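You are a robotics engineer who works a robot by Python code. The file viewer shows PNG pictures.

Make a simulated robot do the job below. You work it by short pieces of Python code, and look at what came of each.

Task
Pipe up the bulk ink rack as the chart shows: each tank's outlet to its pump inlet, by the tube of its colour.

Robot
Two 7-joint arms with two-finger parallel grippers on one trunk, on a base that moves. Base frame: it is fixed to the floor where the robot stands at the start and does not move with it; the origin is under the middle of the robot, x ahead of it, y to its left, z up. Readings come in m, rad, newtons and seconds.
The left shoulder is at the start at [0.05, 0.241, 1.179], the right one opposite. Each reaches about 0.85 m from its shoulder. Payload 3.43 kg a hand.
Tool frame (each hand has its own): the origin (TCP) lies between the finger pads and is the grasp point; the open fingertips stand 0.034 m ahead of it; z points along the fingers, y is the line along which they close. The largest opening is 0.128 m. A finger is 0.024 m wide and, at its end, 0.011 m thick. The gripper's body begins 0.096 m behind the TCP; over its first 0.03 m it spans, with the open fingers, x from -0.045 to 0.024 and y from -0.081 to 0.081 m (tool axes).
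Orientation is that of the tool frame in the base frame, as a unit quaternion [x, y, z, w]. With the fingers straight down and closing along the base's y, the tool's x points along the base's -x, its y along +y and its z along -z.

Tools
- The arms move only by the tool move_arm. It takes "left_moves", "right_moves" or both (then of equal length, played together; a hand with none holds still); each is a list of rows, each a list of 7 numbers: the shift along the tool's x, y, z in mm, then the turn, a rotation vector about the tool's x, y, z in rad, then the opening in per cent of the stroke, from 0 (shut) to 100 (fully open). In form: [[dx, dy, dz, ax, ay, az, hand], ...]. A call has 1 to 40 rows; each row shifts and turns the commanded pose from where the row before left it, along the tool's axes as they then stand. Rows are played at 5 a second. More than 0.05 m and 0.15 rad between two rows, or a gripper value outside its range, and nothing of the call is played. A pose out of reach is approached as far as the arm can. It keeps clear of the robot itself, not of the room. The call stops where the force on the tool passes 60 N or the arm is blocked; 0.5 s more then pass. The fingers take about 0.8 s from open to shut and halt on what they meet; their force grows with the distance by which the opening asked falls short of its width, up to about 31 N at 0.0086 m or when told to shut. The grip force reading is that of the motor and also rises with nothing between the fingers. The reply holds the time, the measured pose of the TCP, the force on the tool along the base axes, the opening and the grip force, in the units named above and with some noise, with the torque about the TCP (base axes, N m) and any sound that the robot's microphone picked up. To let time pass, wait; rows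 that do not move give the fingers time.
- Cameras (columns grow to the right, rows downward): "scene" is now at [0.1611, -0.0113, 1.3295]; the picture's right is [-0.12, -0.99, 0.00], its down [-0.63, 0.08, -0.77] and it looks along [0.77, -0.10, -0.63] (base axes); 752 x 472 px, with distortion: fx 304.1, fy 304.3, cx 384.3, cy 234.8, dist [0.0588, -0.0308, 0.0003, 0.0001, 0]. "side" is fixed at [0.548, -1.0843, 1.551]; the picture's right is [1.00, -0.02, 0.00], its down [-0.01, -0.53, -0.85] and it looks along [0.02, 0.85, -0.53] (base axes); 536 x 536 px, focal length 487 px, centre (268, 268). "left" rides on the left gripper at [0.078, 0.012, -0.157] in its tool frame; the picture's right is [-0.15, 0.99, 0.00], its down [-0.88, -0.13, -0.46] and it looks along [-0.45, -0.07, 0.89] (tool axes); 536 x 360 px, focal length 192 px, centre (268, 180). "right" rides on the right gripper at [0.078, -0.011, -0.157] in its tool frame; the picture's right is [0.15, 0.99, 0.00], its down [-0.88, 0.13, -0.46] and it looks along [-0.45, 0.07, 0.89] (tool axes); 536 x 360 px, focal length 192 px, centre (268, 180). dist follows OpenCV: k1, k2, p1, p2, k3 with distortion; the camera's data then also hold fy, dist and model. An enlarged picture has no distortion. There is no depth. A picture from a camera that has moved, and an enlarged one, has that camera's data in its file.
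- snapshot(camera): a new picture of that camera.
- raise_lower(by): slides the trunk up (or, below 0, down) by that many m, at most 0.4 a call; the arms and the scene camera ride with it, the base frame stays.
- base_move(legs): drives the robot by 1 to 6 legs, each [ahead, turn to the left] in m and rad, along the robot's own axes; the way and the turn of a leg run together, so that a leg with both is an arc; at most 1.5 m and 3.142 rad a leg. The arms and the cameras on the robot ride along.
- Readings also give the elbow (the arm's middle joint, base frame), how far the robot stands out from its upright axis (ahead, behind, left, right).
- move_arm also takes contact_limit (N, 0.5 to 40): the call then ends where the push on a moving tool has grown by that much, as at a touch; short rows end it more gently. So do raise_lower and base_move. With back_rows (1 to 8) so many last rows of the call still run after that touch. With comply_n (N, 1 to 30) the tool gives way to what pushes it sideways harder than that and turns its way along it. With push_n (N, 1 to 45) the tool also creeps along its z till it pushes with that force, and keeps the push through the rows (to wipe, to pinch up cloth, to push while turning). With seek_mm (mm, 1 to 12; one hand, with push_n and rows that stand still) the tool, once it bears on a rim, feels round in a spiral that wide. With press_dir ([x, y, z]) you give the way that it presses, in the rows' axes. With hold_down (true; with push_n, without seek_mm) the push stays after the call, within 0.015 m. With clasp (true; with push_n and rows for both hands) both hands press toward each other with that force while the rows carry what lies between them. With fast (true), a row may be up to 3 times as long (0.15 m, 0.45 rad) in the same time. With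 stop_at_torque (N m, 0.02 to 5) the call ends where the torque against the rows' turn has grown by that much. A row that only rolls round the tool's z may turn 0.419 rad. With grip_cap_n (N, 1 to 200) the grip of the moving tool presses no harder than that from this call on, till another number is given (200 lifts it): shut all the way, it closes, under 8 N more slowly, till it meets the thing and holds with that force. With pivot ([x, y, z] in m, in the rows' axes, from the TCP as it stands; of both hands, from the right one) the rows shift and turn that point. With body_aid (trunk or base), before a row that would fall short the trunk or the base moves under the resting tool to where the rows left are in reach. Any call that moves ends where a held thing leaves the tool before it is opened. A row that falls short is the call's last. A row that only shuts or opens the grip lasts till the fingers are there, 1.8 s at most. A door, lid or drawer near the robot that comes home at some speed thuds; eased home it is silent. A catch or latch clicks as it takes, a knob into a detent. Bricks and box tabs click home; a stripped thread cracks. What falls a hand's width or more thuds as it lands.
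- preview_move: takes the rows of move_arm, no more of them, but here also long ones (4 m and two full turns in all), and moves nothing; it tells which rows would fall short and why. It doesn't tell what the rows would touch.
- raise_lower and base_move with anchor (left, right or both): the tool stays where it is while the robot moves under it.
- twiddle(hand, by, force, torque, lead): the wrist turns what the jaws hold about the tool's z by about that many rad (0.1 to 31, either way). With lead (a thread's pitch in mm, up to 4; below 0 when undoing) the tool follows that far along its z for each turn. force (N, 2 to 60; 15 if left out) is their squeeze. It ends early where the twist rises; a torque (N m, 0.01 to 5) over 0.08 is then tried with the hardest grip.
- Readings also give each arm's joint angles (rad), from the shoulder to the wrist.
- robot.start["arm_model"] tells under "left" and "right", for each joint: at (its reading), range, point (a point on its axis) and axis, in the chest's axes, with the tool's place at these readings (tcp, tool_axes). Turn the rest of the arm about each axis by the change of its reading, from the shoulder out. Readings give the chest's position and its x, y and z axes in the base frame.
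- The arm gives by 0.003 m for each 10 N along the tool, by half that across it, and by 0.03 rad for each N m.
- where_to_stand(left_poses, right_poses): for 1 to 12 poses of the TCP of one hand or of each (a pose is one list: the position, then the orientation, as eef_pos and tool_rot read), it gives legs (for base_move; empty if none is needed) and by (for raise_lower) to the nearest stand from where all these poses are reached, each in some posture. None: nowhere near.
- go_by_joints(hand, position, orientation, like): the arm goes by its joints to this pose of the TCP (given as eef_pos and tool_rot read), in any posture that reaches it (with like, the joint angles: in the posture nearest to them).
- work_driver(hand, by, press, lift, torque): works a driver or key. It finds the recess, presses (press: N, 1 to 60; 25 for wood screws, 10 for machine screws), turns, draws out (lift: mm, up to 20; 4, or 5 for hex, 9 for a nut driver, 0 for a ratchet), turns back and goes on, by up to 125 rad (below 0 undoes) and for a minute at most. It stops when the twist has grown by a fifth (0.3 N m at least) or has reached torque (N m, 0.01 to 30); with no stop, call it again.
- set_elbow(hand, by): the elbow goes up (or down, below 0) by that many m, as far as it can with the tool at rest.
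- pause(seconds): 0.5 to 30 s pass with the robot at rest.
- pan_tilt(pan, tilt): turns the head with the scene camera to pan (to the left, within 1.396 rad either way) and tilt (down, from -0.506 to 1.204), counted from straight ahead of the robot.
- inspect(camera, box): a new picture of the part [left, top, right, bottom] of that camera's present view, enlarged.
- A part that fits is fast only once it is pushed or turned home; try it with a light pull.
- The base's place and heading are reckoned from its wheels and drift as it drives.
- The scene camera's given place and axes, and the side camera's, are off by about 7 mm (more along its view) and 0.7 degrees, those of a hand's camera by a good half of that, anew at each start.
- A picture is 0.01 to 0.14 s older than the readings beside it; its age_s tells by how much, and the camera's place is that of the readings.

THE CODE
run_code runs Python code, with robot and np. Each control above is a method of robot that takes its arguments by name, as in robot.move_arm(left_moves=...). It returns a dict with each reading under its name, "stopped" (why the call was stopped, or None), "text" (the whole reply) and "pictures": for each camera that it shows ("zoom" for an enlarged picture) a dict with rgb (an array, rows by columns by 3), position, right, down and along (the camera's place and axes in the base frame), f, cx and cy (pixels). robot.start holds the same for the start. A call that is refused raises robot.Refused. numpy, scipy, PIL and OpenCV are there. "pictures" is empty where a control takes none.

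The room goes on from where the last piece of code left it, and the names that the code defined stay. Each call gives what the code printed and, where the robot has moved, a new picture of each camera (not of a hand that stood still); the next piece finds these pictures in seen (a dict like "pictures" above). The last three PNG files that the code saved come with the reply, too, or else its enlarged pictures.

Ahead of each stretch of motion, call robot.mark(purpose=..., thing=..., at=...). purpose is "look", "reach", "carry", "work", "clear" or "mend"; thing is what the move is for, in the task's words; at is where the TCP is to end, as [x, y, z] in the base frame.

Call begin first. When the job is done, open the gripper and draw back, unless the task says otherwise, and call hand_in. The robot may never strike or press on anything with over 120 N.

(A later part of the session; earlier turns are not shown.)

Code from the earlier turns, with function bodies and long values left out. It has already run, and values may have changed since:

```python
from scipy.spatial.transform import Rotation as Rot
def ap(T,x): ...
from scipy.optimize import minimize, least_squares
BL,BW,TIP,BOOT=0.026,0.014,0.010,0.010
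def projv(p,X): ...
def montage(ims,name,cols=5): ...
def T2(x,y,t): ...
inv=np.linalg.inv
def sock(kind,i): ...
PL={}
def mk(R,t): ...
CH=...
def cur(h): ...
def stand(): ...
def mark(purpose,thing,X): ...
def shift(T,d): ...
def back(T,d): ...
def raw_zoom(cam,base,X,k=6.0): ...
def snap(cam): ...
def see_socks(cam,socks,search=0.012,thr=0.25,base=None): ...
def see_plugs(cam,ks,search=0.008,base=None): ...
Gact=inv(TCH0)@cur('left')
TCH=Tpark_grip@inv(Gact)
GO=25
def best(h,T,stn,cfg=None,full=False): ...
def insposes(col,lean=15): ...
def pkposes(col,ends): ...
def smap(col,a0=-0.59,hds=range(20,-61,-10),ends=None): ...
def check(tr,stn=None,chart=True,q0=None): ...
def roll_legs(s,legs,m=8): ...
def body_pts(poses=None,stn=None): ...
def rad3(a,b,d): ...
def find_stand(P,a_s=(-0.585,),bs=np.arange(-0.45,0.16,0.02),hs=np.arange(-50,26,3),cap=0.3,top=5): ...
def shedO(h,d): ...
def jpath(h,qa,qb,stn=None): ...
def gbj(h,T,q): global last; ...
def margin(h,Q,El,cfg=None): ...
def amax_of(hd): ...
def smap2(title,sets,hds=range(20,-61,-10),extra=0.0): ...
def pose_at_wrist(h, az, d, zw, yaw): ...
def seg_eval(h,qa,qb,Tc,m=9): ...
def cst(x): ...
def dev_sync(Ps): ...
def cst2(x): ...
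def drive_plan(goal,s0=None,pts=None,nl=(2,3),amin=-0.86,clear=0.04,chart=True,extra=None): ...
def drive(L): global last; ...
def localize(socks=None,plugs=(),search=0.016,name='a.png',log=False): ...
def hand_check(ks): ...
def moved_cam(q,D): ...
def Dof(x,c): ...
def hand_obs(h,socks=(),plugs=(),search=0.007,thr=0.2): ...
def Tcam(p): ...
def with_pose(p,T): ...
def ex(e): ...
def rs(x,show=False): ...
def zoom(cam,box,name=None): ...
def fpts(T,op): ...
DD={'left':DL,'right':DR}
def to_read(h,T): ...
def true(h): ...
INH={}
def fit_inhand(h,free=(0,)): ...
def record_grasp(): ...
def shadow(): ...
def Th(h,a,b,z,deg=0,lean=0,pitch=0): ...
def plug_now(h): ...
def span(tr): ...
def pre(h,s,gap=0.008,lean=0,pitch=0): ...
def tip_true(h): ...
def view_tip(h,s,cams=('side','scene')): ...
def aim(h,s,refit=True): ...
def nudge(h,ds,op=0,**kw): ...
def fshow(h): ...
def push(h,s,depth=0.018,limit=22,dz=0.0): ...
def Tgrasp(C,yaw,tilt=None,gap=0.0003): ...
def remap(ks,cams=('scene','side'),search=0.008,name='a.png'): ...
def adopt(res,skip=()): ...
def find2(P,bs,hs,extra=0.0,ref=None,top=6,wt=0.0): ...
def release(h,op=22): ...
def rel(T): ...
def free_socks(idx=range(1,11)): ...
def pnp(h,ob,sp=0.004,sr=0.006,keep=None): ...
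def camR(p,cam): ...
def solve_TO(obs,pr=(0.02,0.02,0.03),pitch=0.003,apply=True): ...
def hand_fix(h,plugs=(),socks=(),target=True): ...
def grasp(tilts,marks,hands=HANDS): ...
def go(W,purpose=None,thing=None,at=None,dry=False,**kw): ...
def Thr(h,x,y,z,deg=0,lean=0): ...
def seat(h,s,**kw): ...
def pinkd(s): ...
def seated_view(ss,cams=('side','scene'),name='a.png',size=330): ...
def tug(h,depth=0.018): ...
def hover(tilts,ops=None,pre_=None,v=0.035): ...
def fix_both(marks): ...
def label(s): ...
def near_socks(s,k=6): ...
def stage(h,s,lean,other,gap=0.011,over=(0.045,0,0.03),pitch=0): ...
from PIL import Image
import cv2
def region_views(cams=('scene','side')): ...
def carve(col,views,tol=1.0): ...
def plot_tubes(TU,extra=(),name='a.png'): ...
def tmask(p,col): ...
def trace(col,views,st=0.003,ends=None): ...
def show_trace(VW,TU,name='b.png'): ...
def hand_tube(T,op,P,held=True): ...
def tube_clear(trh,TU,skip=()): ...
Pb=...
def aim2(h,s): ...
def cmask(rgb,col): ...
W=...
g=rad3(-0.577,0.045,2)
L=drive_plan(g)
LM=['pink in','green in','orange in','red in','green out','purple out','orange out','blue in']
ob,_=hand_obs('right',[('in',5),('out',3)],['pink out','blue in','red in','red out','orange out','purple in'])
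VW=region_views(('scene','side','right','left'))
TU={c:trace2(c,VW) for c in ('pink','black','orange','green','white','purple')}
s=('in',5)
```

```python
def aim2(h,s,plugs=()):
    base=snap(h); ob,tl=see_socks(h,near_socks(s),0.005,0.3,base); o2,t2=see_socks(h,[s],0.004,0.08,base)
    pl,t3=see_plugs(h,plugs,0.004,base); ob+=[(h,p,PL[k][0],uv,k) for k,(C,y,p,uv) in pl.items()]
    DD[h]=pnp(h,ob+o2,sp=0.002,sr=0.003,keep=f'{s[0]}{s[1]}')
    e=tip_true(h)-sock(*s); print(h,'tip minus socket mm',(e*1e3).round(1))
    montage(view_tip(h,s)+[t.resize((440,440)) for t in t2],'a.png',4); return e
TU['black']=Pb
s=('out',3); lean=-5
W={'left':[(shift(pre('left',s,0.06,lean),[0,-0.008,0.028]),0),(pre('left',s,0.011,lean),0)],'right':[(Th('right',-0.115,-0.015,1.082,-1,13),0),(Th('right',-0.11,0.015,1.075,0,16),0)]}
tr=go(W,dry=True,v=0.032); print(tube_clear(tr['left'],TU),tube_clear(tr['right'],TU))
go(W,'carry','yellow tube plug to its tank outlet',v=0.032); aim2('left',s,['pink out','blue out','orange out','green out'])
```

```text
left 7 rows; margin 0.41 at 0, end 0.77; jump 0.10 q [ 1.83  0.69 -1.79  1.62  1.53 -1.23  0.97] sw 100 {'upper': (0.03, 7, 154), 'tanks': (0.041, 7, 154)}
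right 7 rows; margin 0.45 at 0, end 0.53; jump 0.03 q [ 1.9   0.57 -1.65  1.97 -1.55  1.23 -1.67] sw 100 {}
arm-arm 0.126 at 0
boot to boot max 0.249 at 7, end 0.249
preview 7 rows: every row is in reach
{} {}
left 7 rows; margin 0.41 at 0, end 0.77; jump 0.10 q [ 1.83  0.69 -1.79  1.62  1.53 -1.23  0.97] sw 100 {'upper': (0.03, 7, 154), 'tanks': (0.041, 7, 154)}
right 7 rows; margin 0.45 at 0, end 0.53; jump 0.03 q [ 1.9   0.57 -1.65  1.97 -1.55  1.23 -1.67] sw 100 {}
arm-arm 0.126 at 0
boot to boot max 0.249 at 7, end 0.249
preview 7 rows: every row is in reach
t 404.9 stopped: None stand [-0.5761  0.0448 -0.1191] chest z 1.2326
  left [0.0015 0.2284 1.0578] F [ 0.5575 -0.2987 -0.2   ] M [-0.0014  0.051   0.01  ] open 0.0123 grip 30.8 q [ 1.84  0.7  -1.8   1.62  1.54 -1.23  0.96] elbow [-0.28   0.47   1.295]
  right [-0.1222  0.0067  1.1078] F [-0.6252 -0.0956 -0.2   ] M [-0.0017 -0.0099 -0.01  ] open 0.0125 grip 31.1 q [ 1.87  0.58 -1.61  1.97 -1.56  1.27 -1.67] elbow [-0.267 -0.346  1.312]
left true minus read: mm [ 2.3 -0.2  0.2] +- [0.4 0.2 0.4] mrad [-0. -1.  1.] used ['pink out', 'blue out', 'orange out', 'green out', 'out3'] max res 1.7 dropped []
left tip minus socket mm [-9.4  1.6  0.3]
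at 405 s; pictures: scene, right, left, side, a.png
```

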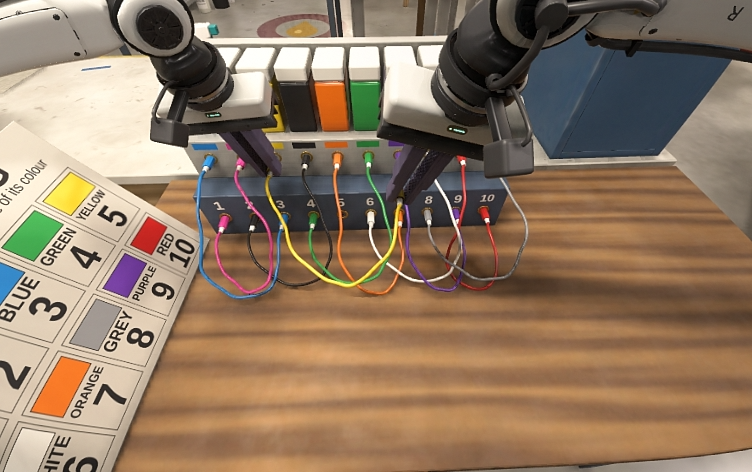

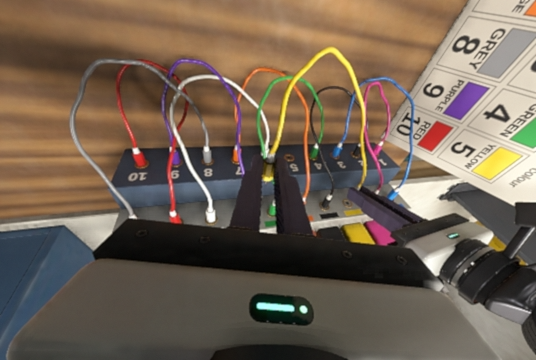

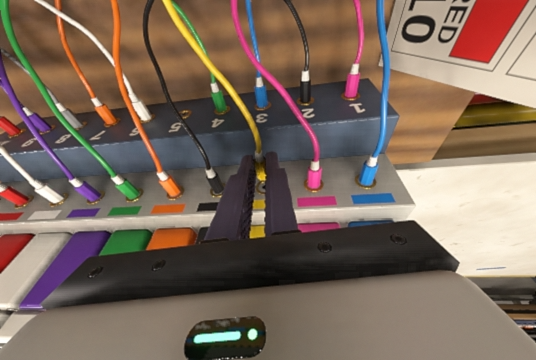

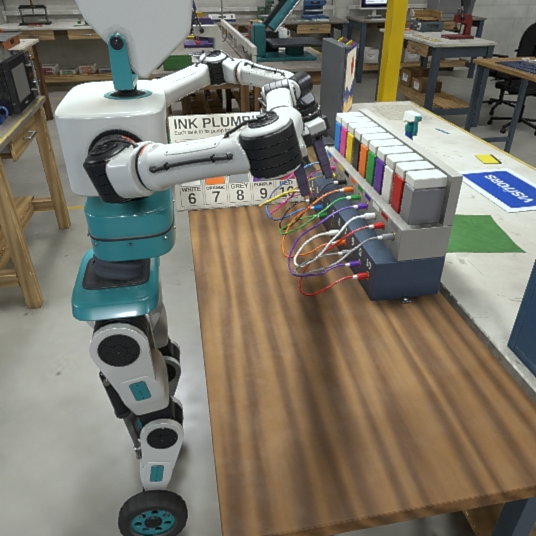

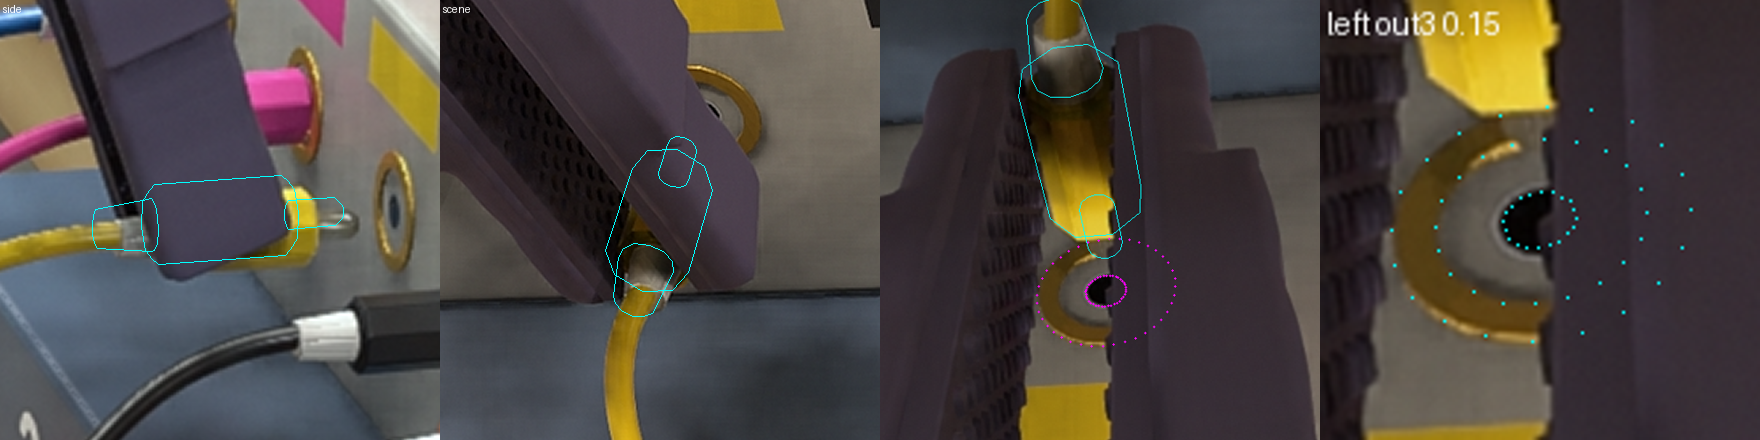

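```python
h='left'; T=true(h); C=ap(T,INH[h][0]); ax=T[:3,:3]@INH[h][1]
base=snap('side'); ps=camR(raw_zoom('side',base,C+[0.005,0,0]),'side')
ph=moved_cam(camR(zoom(h,[215,130,320,200]),h),DD[h])
def big(p,X,half,k):
    c=projv(p,X); u0,v0=int(c[0]-half),int(c[1]-half); im=Image.fromarray(p['rgb']).crop((u0,v0,u0+2*half,v0+2*half)).resize((2*half*k,2*half*k),Image.BICUBIC); return im,(u0,v0,k)
i1,o1=big(ps,C+[0.005,0,0],110,4); i2,o2=big(ph,C+[0.003,0,0],110,4); print(o1,o2)
montage([i1,i2],'a.png')
```

```text
(160, 162, 4) (129, 92, 4)
at 405 s; pictures: a.png
```

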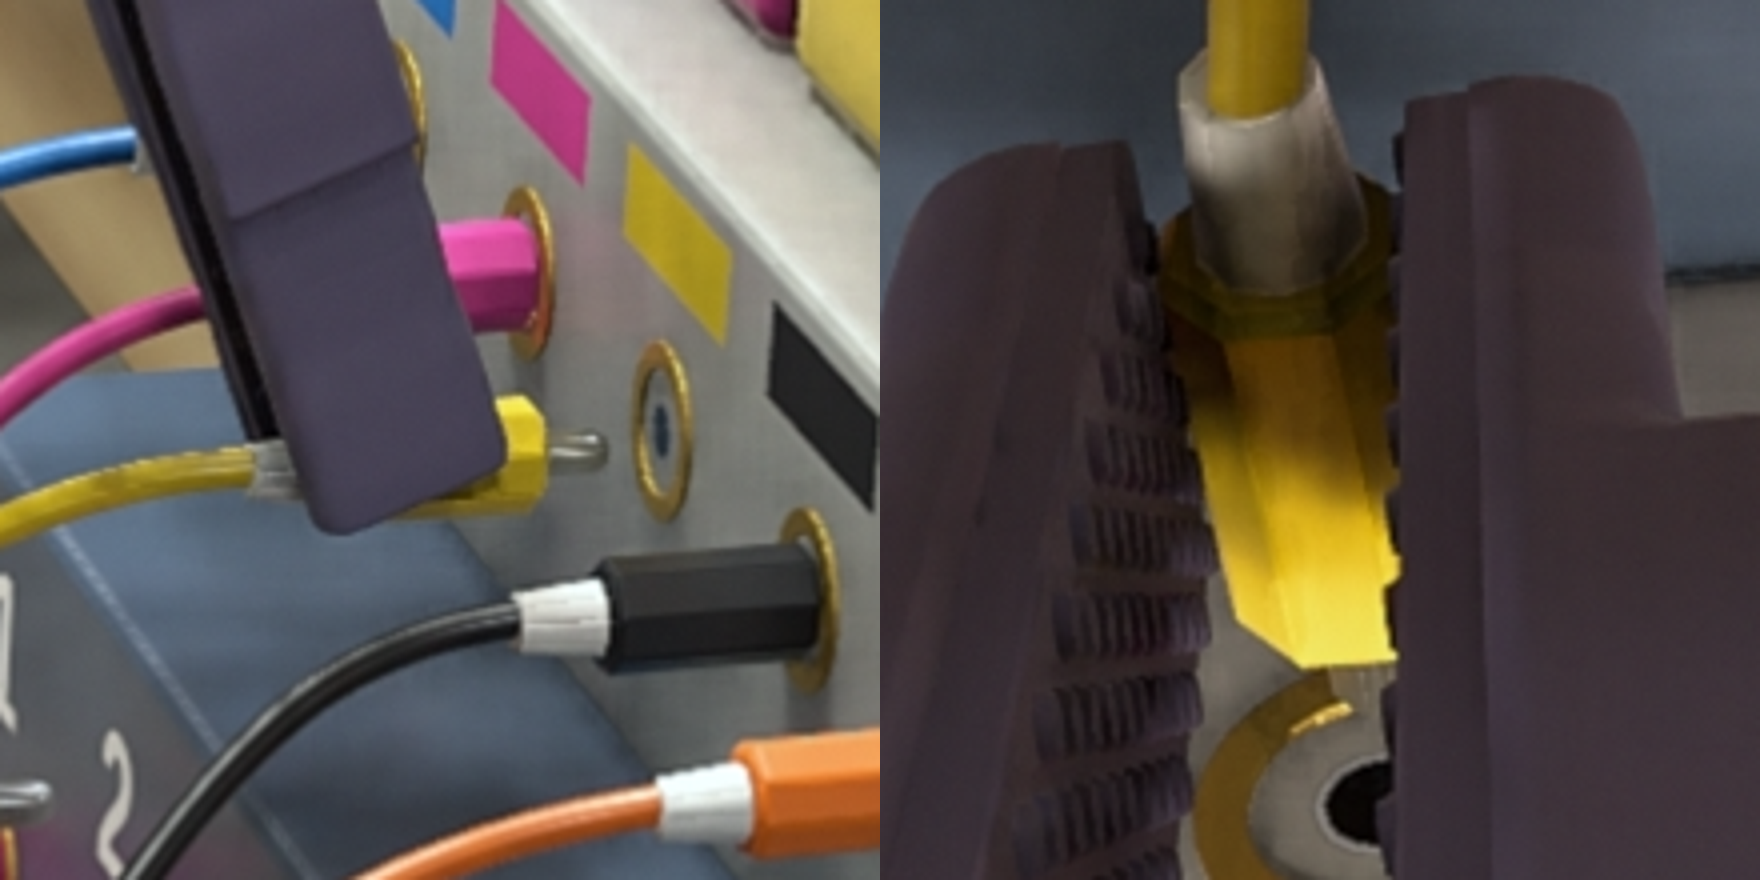

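```python
X=sock('out',3); off=np.array([160+660/4,162+430/4])-projv(ps,X); print('ring offset px',off)
obs=[(BL/2+TIP,[160+608/4,162+449/4]),(-BL/2-BOOT,[160+251/4,162+473/4])]
def rs(x):
    Cc=C+[x[0],0,x[1]]; return np.concatenate([projv(ps,Cc+ax*d)+off-uv for d,uv in obs])
r=least_squares(rs,[0,0]); print(r.x*1e3,r.fun.round(1))
Ci=ap(inv(T),C+[r.x[0],0,r.x[1]]); Ci[1]=0; print(Ci*1e3); INH['left']=(Ci,INH['left'][1])
aim2('left',('out',3),['pink out','blue out','orange out','green out'])
```

```text
ring offset px [-0.2736 -0.6453]
[ 3.8673 -2.759 ] [ 0.8 -0.3 -0.8  0.3]
[-5.7892  0.     36.3085]
left true minus read: mm [ 2.3 -0.2  0.2] +- [0.4 0.2 0.4] mrad [-1. -1.  1.] used ['pink out', 'blue out', 'orange out', 'green out', 'out3'] max res 1.7 dropped []
left tip minus socket mm [-5.6  1.3 -2.4]
at 405 s; pictures: a.png
```

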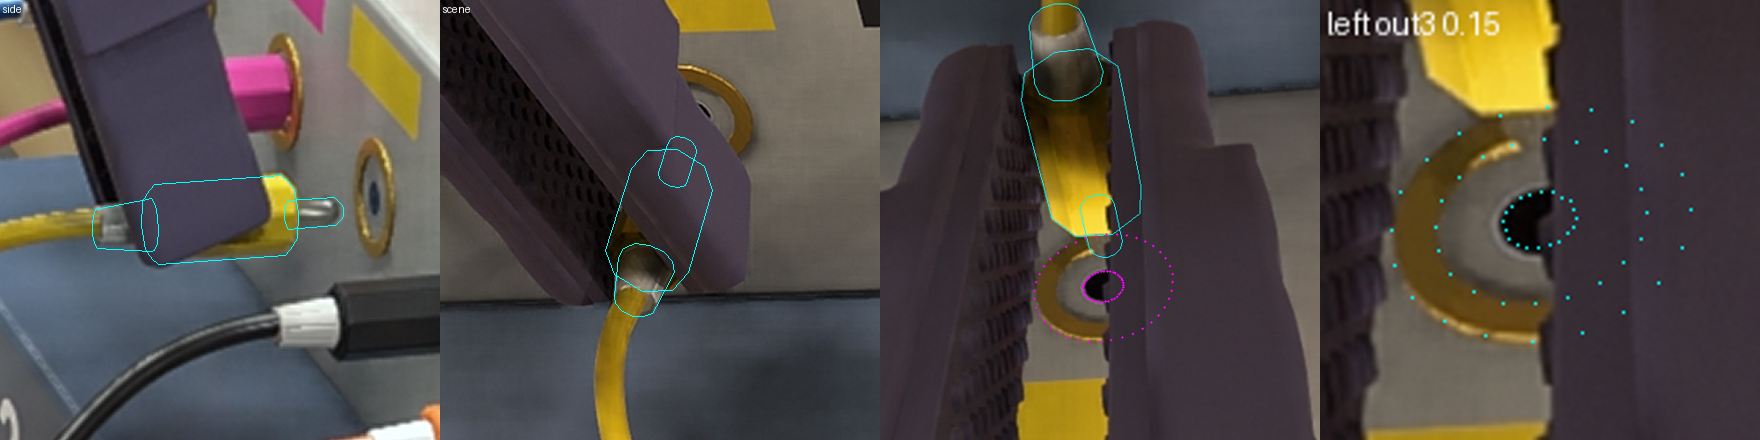

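```python
seat('left',('out',3),depth=0.0185)
def blend(A,B,f,pos=None):
    R=A[:3,:3]@Rot.from_rotvec(f*Rot.from_matrix(A[:3,:3].T@B[:3,:3]).as_rotvec()).as_matrix(); return mk(R,A[:3,3]*(1-f)+B[:3,3]*f if pos is None else np.array(pos,float))
T=cur('left'); s=('in',5); lean=21; GC=TCH@Gact; Hc=shift(GC,[0,0.026,0.068])
other=[(back(T,0.06),20),(blend(T,Hc,0.25,(-0.07,0.33,1.17)),35),(blend(T,Hc,0.65,(-0.15,0.46,1.215)),50),(Hc,55)]
W={'right':[(Th('right',-0.098,0.04,1.055,0,19),0),(Th('right',-0.078,0.062,1.005,0,21),0),(shift(pre('right',s,0.026,lean),[0,-0.026,0.035]),0),(pre('right',s,0.011,lean),0)],'left':other}
tr=go(W,dry=True,v=0.036); print(tube_clear(tr['left'],TU),tube_clear(tr['right'],TU)); print([round(1e3*hand_tube(T_,0,TU['orange']).min()) for T_,o in tr['right']])
```

```text
t 406.9 None F [-16.3   4.7   2.1] tip [12.9 -0.1 -1.1] heard: snap
t 407.6 None F [ 1.1  3.2 -2.2] tip [12.7  0.4  0.2] heard: None
right 16 rows; margin 0.52 at 0, end 0.54; jump 0.05 q [ 1.52  0.27 -1.72  1.55 -1.85  0.98 -1.71] sw 95 {'base': (0.03, 16, 154)}
left 16 rows; margin 0.32 at 11, end 0.55; jump 1.25 q [ 1.67  1.95 -1.18  1.77  2.16 -1.45  0.1 ] sw 70 {'upper': (0.013, 0, 166), 'tanks': (0.024, 0, 166), 'chart': (0.032, 13, 182)}
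arm-arm 0.129 at 3
preview 16 rows: every row is in reach
{'black': (29, 0)} {'black': (21, 16), 'orange': (-7, 16), 'green': (10, 11), 'white': (26, 13), 'purple': (11, 16)}
[120, 113, 100, 80, 63, 51, 40, 29, 19, 12, 10, 7, 4, 1, -3, -5, -7]
at 409 s; pictures: scene, left, side
```

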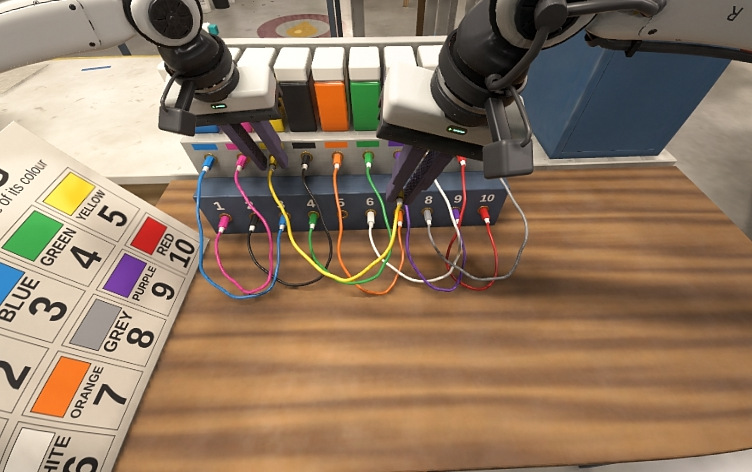

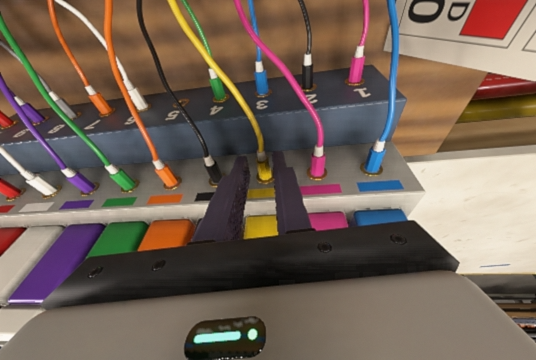

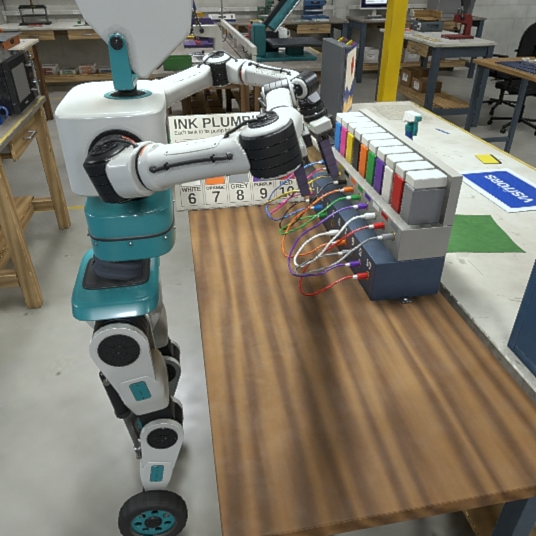

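```python
W['left']=[(back(T,0.06),20),(blend(T,Hc,0.12,(-0.045,0.28,1.15)),30),(blend(T,Hc,0.25,(-0.07,0.33,1.175)),40),(blend(T,Hc,0.33,(-0.085,0.36,1.19)),50)]
go(W,'carry','yellow tube plug to inlet 5',v=0.032); aim2('right',s,['green in','blue in','white in','orange in'])
```

```text
right 10 rows; margin 0.52 at 0, end 0.54; jump 0.09 q [ 1.52  0.27 -1.72  1.55 -1.85  0.98 -1.71] sw 95 {'base': (0.03, 10, 154)}
left 10 rows; margin 0.36 at 8, end 0.39; jump 0.16 q [ 2.51  1.17 -2.17  1.87  1.88 -1.27  0.7 ] sw 95 {'upper': (0.013, 0, 166), 'tanks': (0.024, 0, 166)}
arm-arm 0.130 at 3
preview 10 rows: every row is in reach
t 411.8 stopped: None stand [-0.5752  0.0474 -0.291 ] chest z 1.2318
  left [-0.0871  0.3585  1.1923] F [ 0.4002  1.1488 -0.3   ] M [ 0.0197 -0.0034  0.01  ] open 0.0635 grip 0.1 q [ 2.1   1.22 -1.65  1.87  1.76 -1.44  0.75] elbow [-0.414  0.571  1.291]
  right [-0.0471  0.102   0.9568] F [ 0.5883 -0.7098 -0.6   ] M [ 0.0017  0.0099 -0.01  ] open 0.0125 grip 30.8 q [ 1.56  0.26 -1.76  1.54 -1.81  0.96 -1.71] elbow [-0.223 -0.254  1.222]
right true minus read: mm [ 0.6 -1.5 -0.1] +- [0.4 0.3 0.4] mrad [-4. -0.  4.] used ['green in', 'blue in', 'white in', 'orange in', 'in5'] max res 3.0 dropped []
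right tip minus socket mm [-10.6  -0.6  -0. ]
at 412 s; pictures: scene, right, left, side, a.png
```

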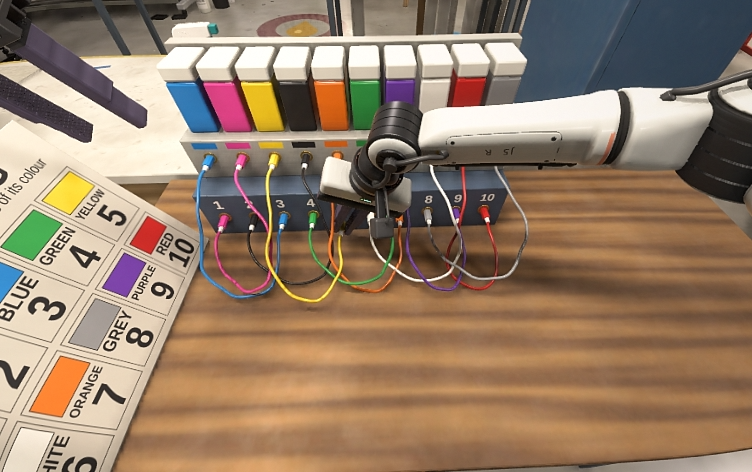

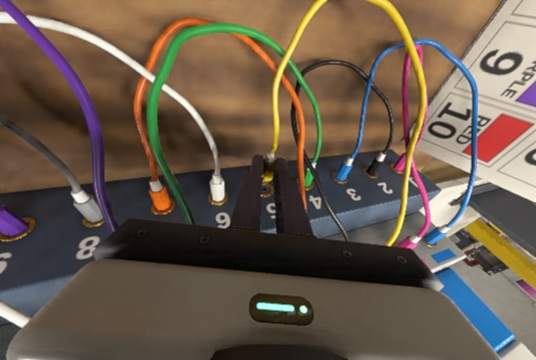

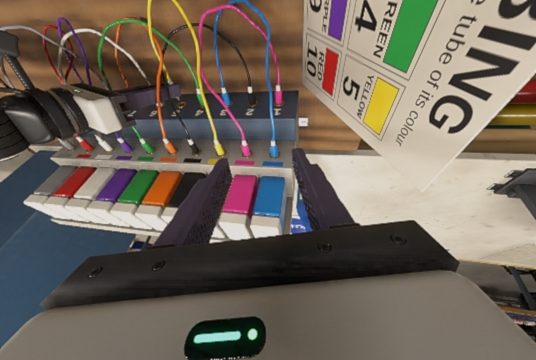

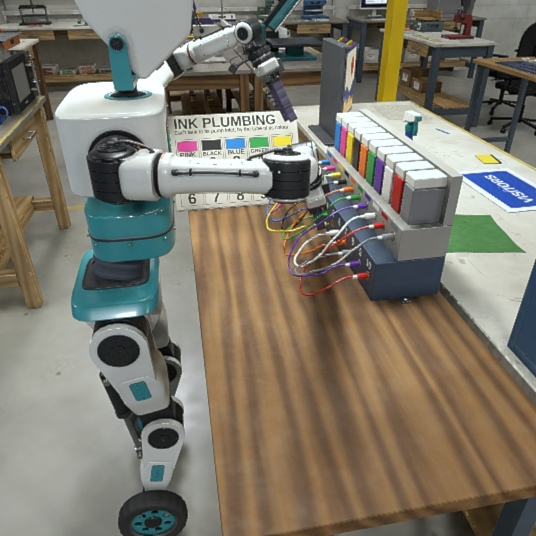

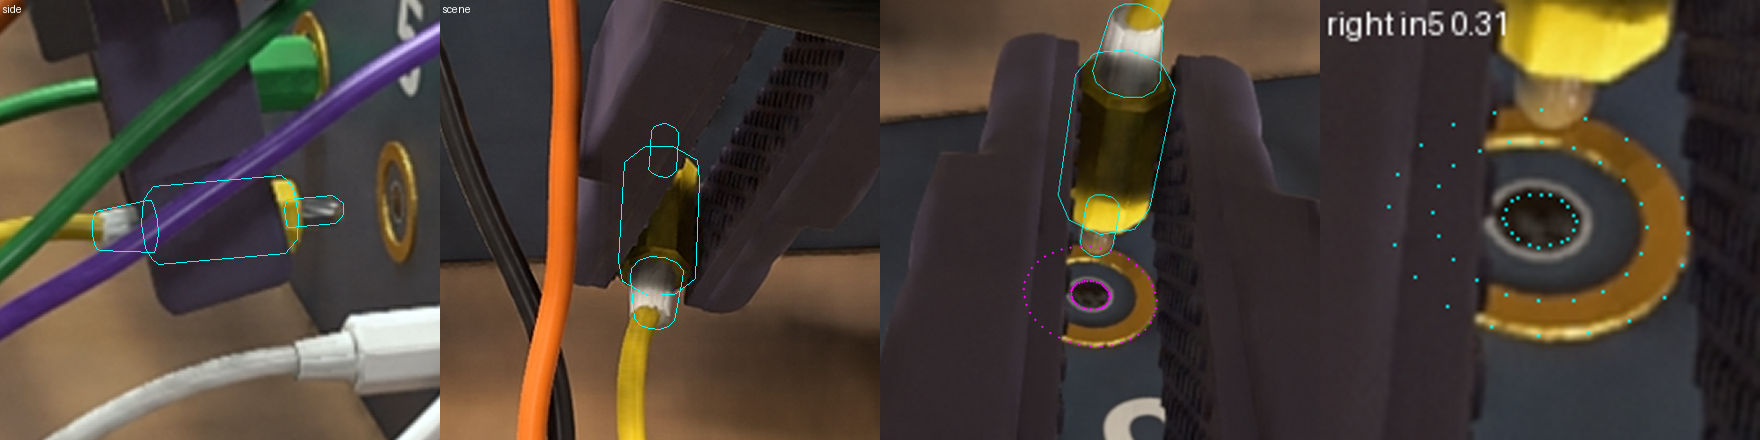

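```python
release.__defaults__=(19,)
seat('right',('in',5),depth=0.0185)
T=cur('right')
W={'right':[(back(T,0.06),19),(back(T,0.135),19),(Th('right',-0.13,-0.05,1.10,0,16),GO),(Th('right',-0.17,-0.17,1.11,0,14),GO)]}
tr=go(W,dry=True); print(tube_clear(tr['right'],TU))
go(W,'clear','yellow tube plug',W['right'][-1][0][:3,3])
ob=localize([],LM,search=0.004,name=None)
seated_view([('out',i) for i in range(1,11)],name='a.png',size=300)
seated_view([('in',i) for i in range(1,11)],name='b.png',size=300)
```

```text
t 413.9 None F [-15.1  -4.9   4.2] tip [9.3 0.3 0.5] heard: snap
t 414.7 None F [ 2.8 -1.2  0.4] tip [10.4 -0.5  0.4] heard: None
right 13 rows; margin 0.26 at 13, end 0.26; jump 0.12 q [ 2.36  1.19 -1.97  2.24 -1.28  1.3  -2.08] sw 95 {'base': (0.012, 0, 166)}
preview 13 rows: every row is in reach
{'black': (19, 0), 'orange': (-9, 0), 'green': (1, 0), 'white': (27, 0), 'purple': (5, 0)}
right 13 rows; margin 0.26 at 13, end 0.26; jump 0.12 q [ 2.36  1.19 -1.97  2.24 -1.28  1.3  -2.08] sw 95 {'base': (0.012, 0, 166)}
preview 13 rows: every row is in reach
t 418.7 stopped: None stand [-0.5752  0.0474 -0.291 ] chest z 1.2319
  left [-0.0866  0.3605  1.1921] F [ 0.1603 -0.8392 -0.2   ] M [-0.0166 -0.0377 -0.01  ] open 0.0635 grip 0.1 q [ 2.1   1.22 -1.65  1.87  1.76 -1.44  0.75] elbow [-0.414  0.571  1.291]
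  right [-0.1826 -0.1767  1.1396] F [-0.4819 -1.0334 -0.4   ] M [-0.0068 -0.0394  0.02  ] open 0.0318 grip 0.0 q [ 1.96  1.21 -1.51  2.24 -1.36  1.45 -2.03] elbow [-0.409 -0.478  1.283]
rack shift mm [0.4 0.2] deg 0.01 pitch 0.0005 n 8 max res 0.8 dropped []
stand [-0.5756  0.0473 -0.2974]
at 419 s; pictures: scene, right, side, a.png, b.png
```

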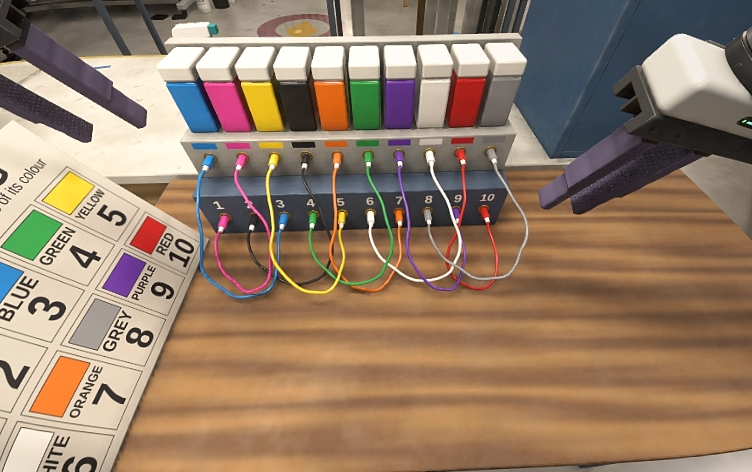

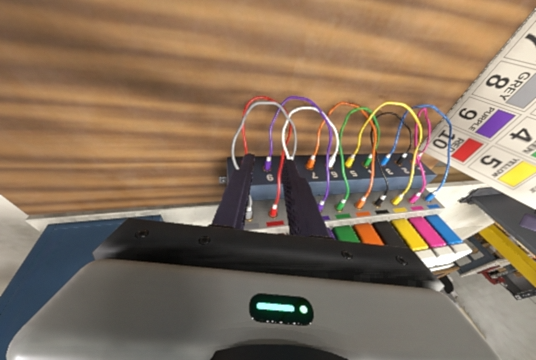

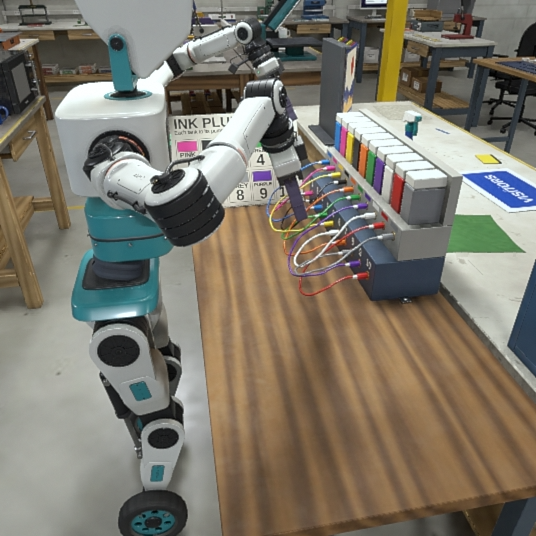

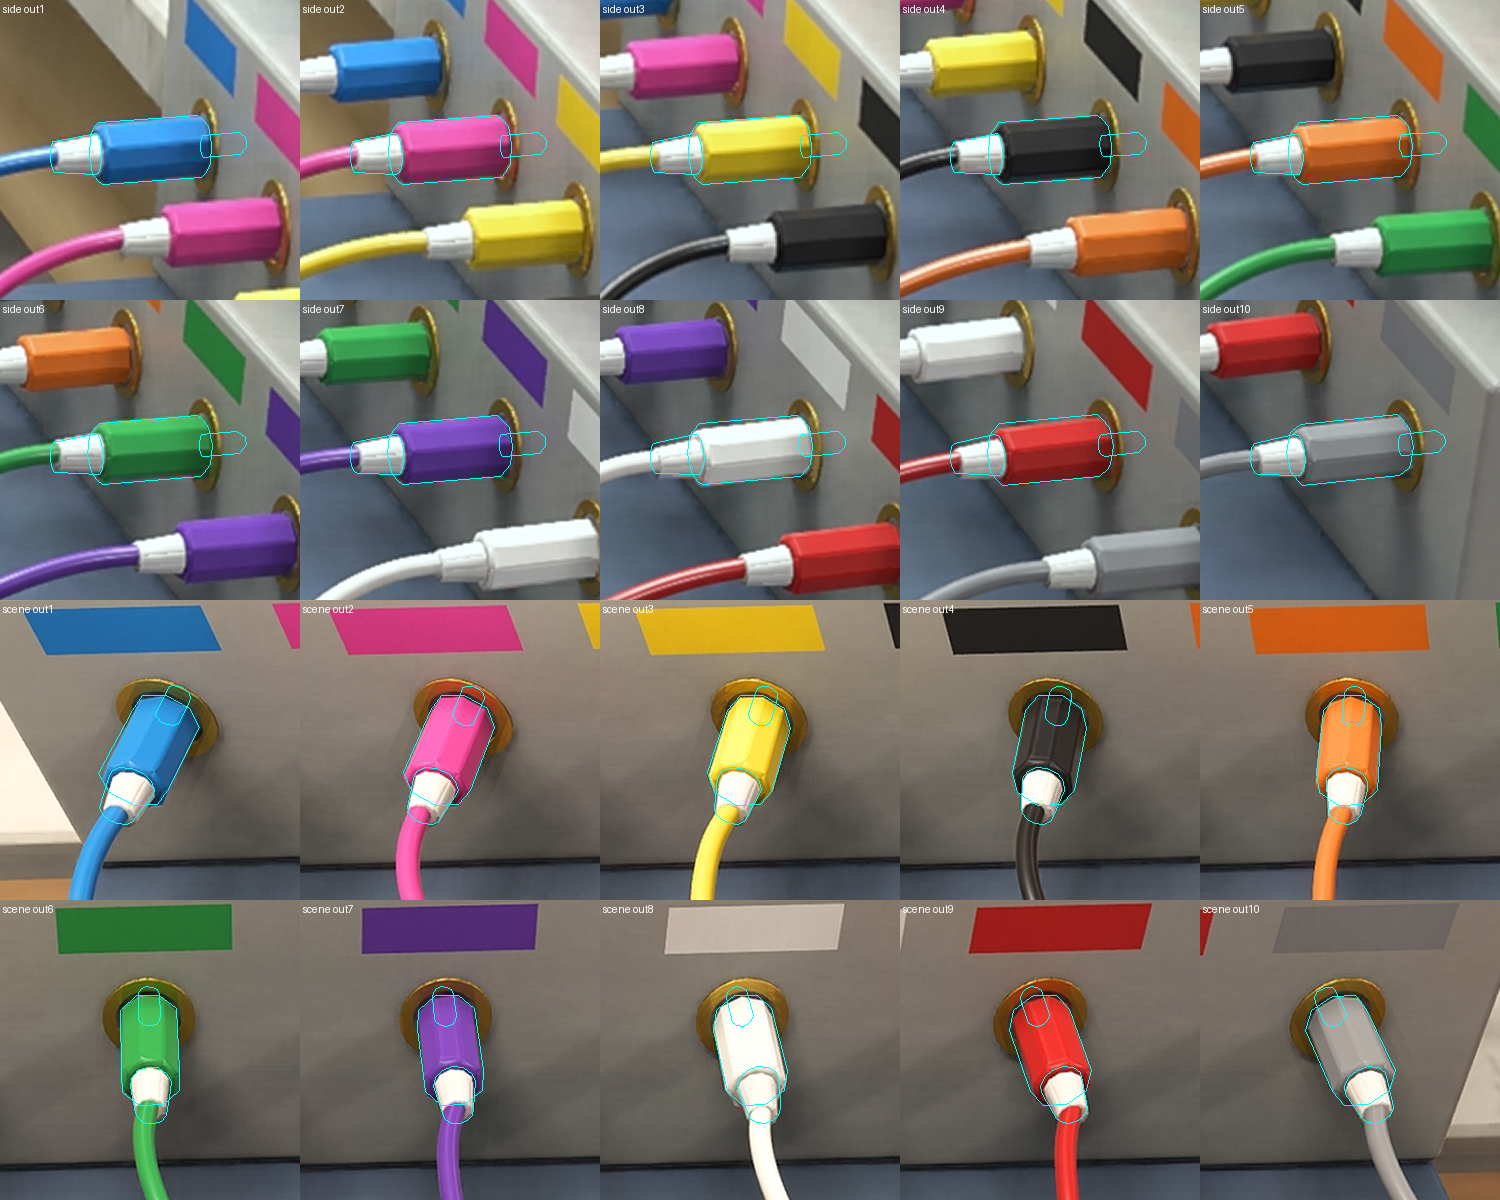

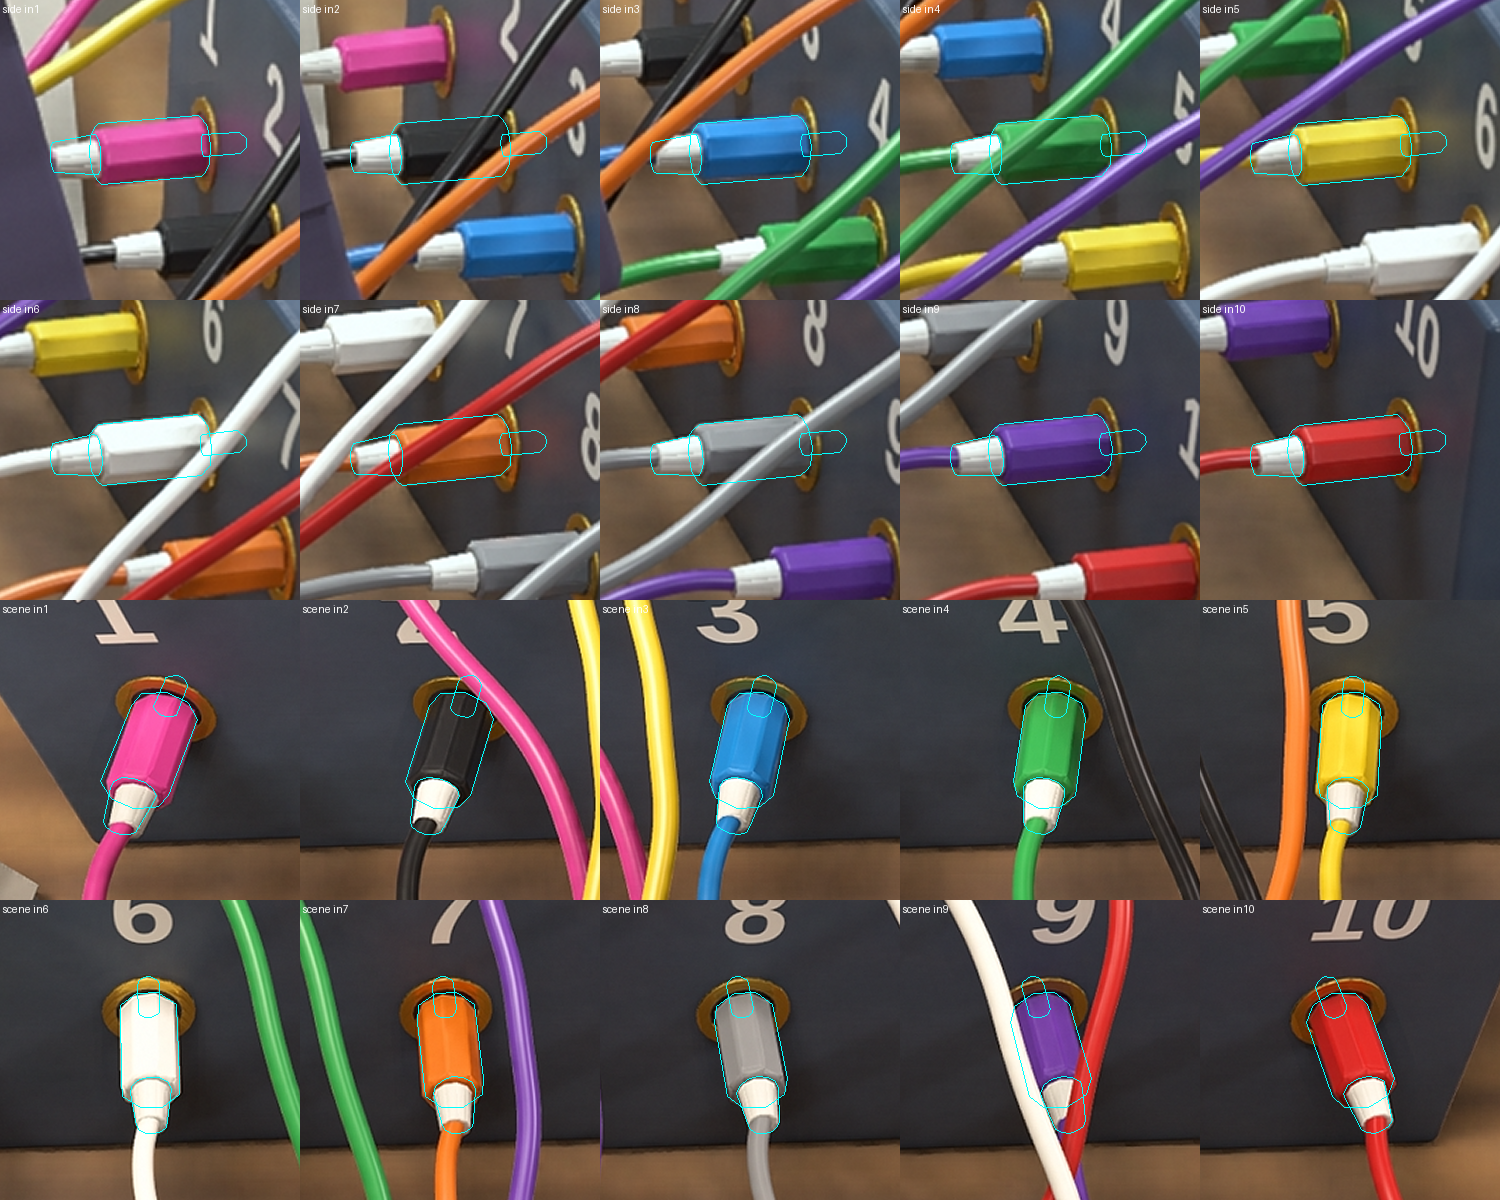

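```python
ob,_=hand_obs('right',[],['pink out','blue in','yellow out' if 'yellow out' in PL else 'blue out','green out','orange out','orange in','green in']); DD['right']=pnp('right',ob)
ob,_=hand_obs('left',[],['pink in','pink out','blue out','green out','blue in','green in']); DD['left']=pnp('left',ob)
_cm1=cmask
def cmask(rgb,col):
    if col!='blue': return _cm1(rgb,col)
    h=cv2.cvtColor(cv2.GaussianBlur(rgb,(0,0),0.8),cv2.COLOR_RGB2HSV).astype(int); return (h[...,0]>97)&(h[...,0]<113)&(h[...,1]>125)&(h[...,2]>95)
VW=region_views(('scene','side','right','left')); TU={c:trace2(c,VW) for c in ('blue','pink','black','yellow','orange','green','white','purple')}
show_trace(VW,TU); plot_tubes(TU)
p0=robot.start['pictures']; im=Image.fromarray(p0['side']['rgb']).crop((215,105,365,275)).resize((750,850),Image.BICUBIC)
im2=Image.fromarray(p0['scene']['rgb']); montage([im,im2],'c.png')
```

```text
right true minus read: mm [ 0.1 -0.1  0.9] +- [1.7 0.8 1.8] mrad [-1.  0. -0.] used ['pink out', 'blue in', 'blue out', 'green out', 'orange out', 'orange in', 'green in'] max res 1.4 dropped []
left true minus read: mm [ 1.1 -1.9 -1.8] +- [1.4 0.8 1. ] mrad [1. 2. 0.] used ['pink in', 'pink out', 'blue out', 'green out', 'blue in', 'green in'] max res 1.2 dropped []
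blue length 0.409 a min -0.156 z min 0.888
pink length 0.407 a min -0.153 z min 0.900
black length 0.241 a min -0.056 z min 0.929
yellow length 0.408 a min -0.168 z min 0.914
orange length 0.407 a min -0.147 z min 0.884
green length 0.406 a min -0.153 z min 0.910
white length 0.407 a min -0.141 z min 0.899
purple length 0.404 a min -0.164 z min 0.889
at 419 s; pictures: b.png, a.png, c.png
```

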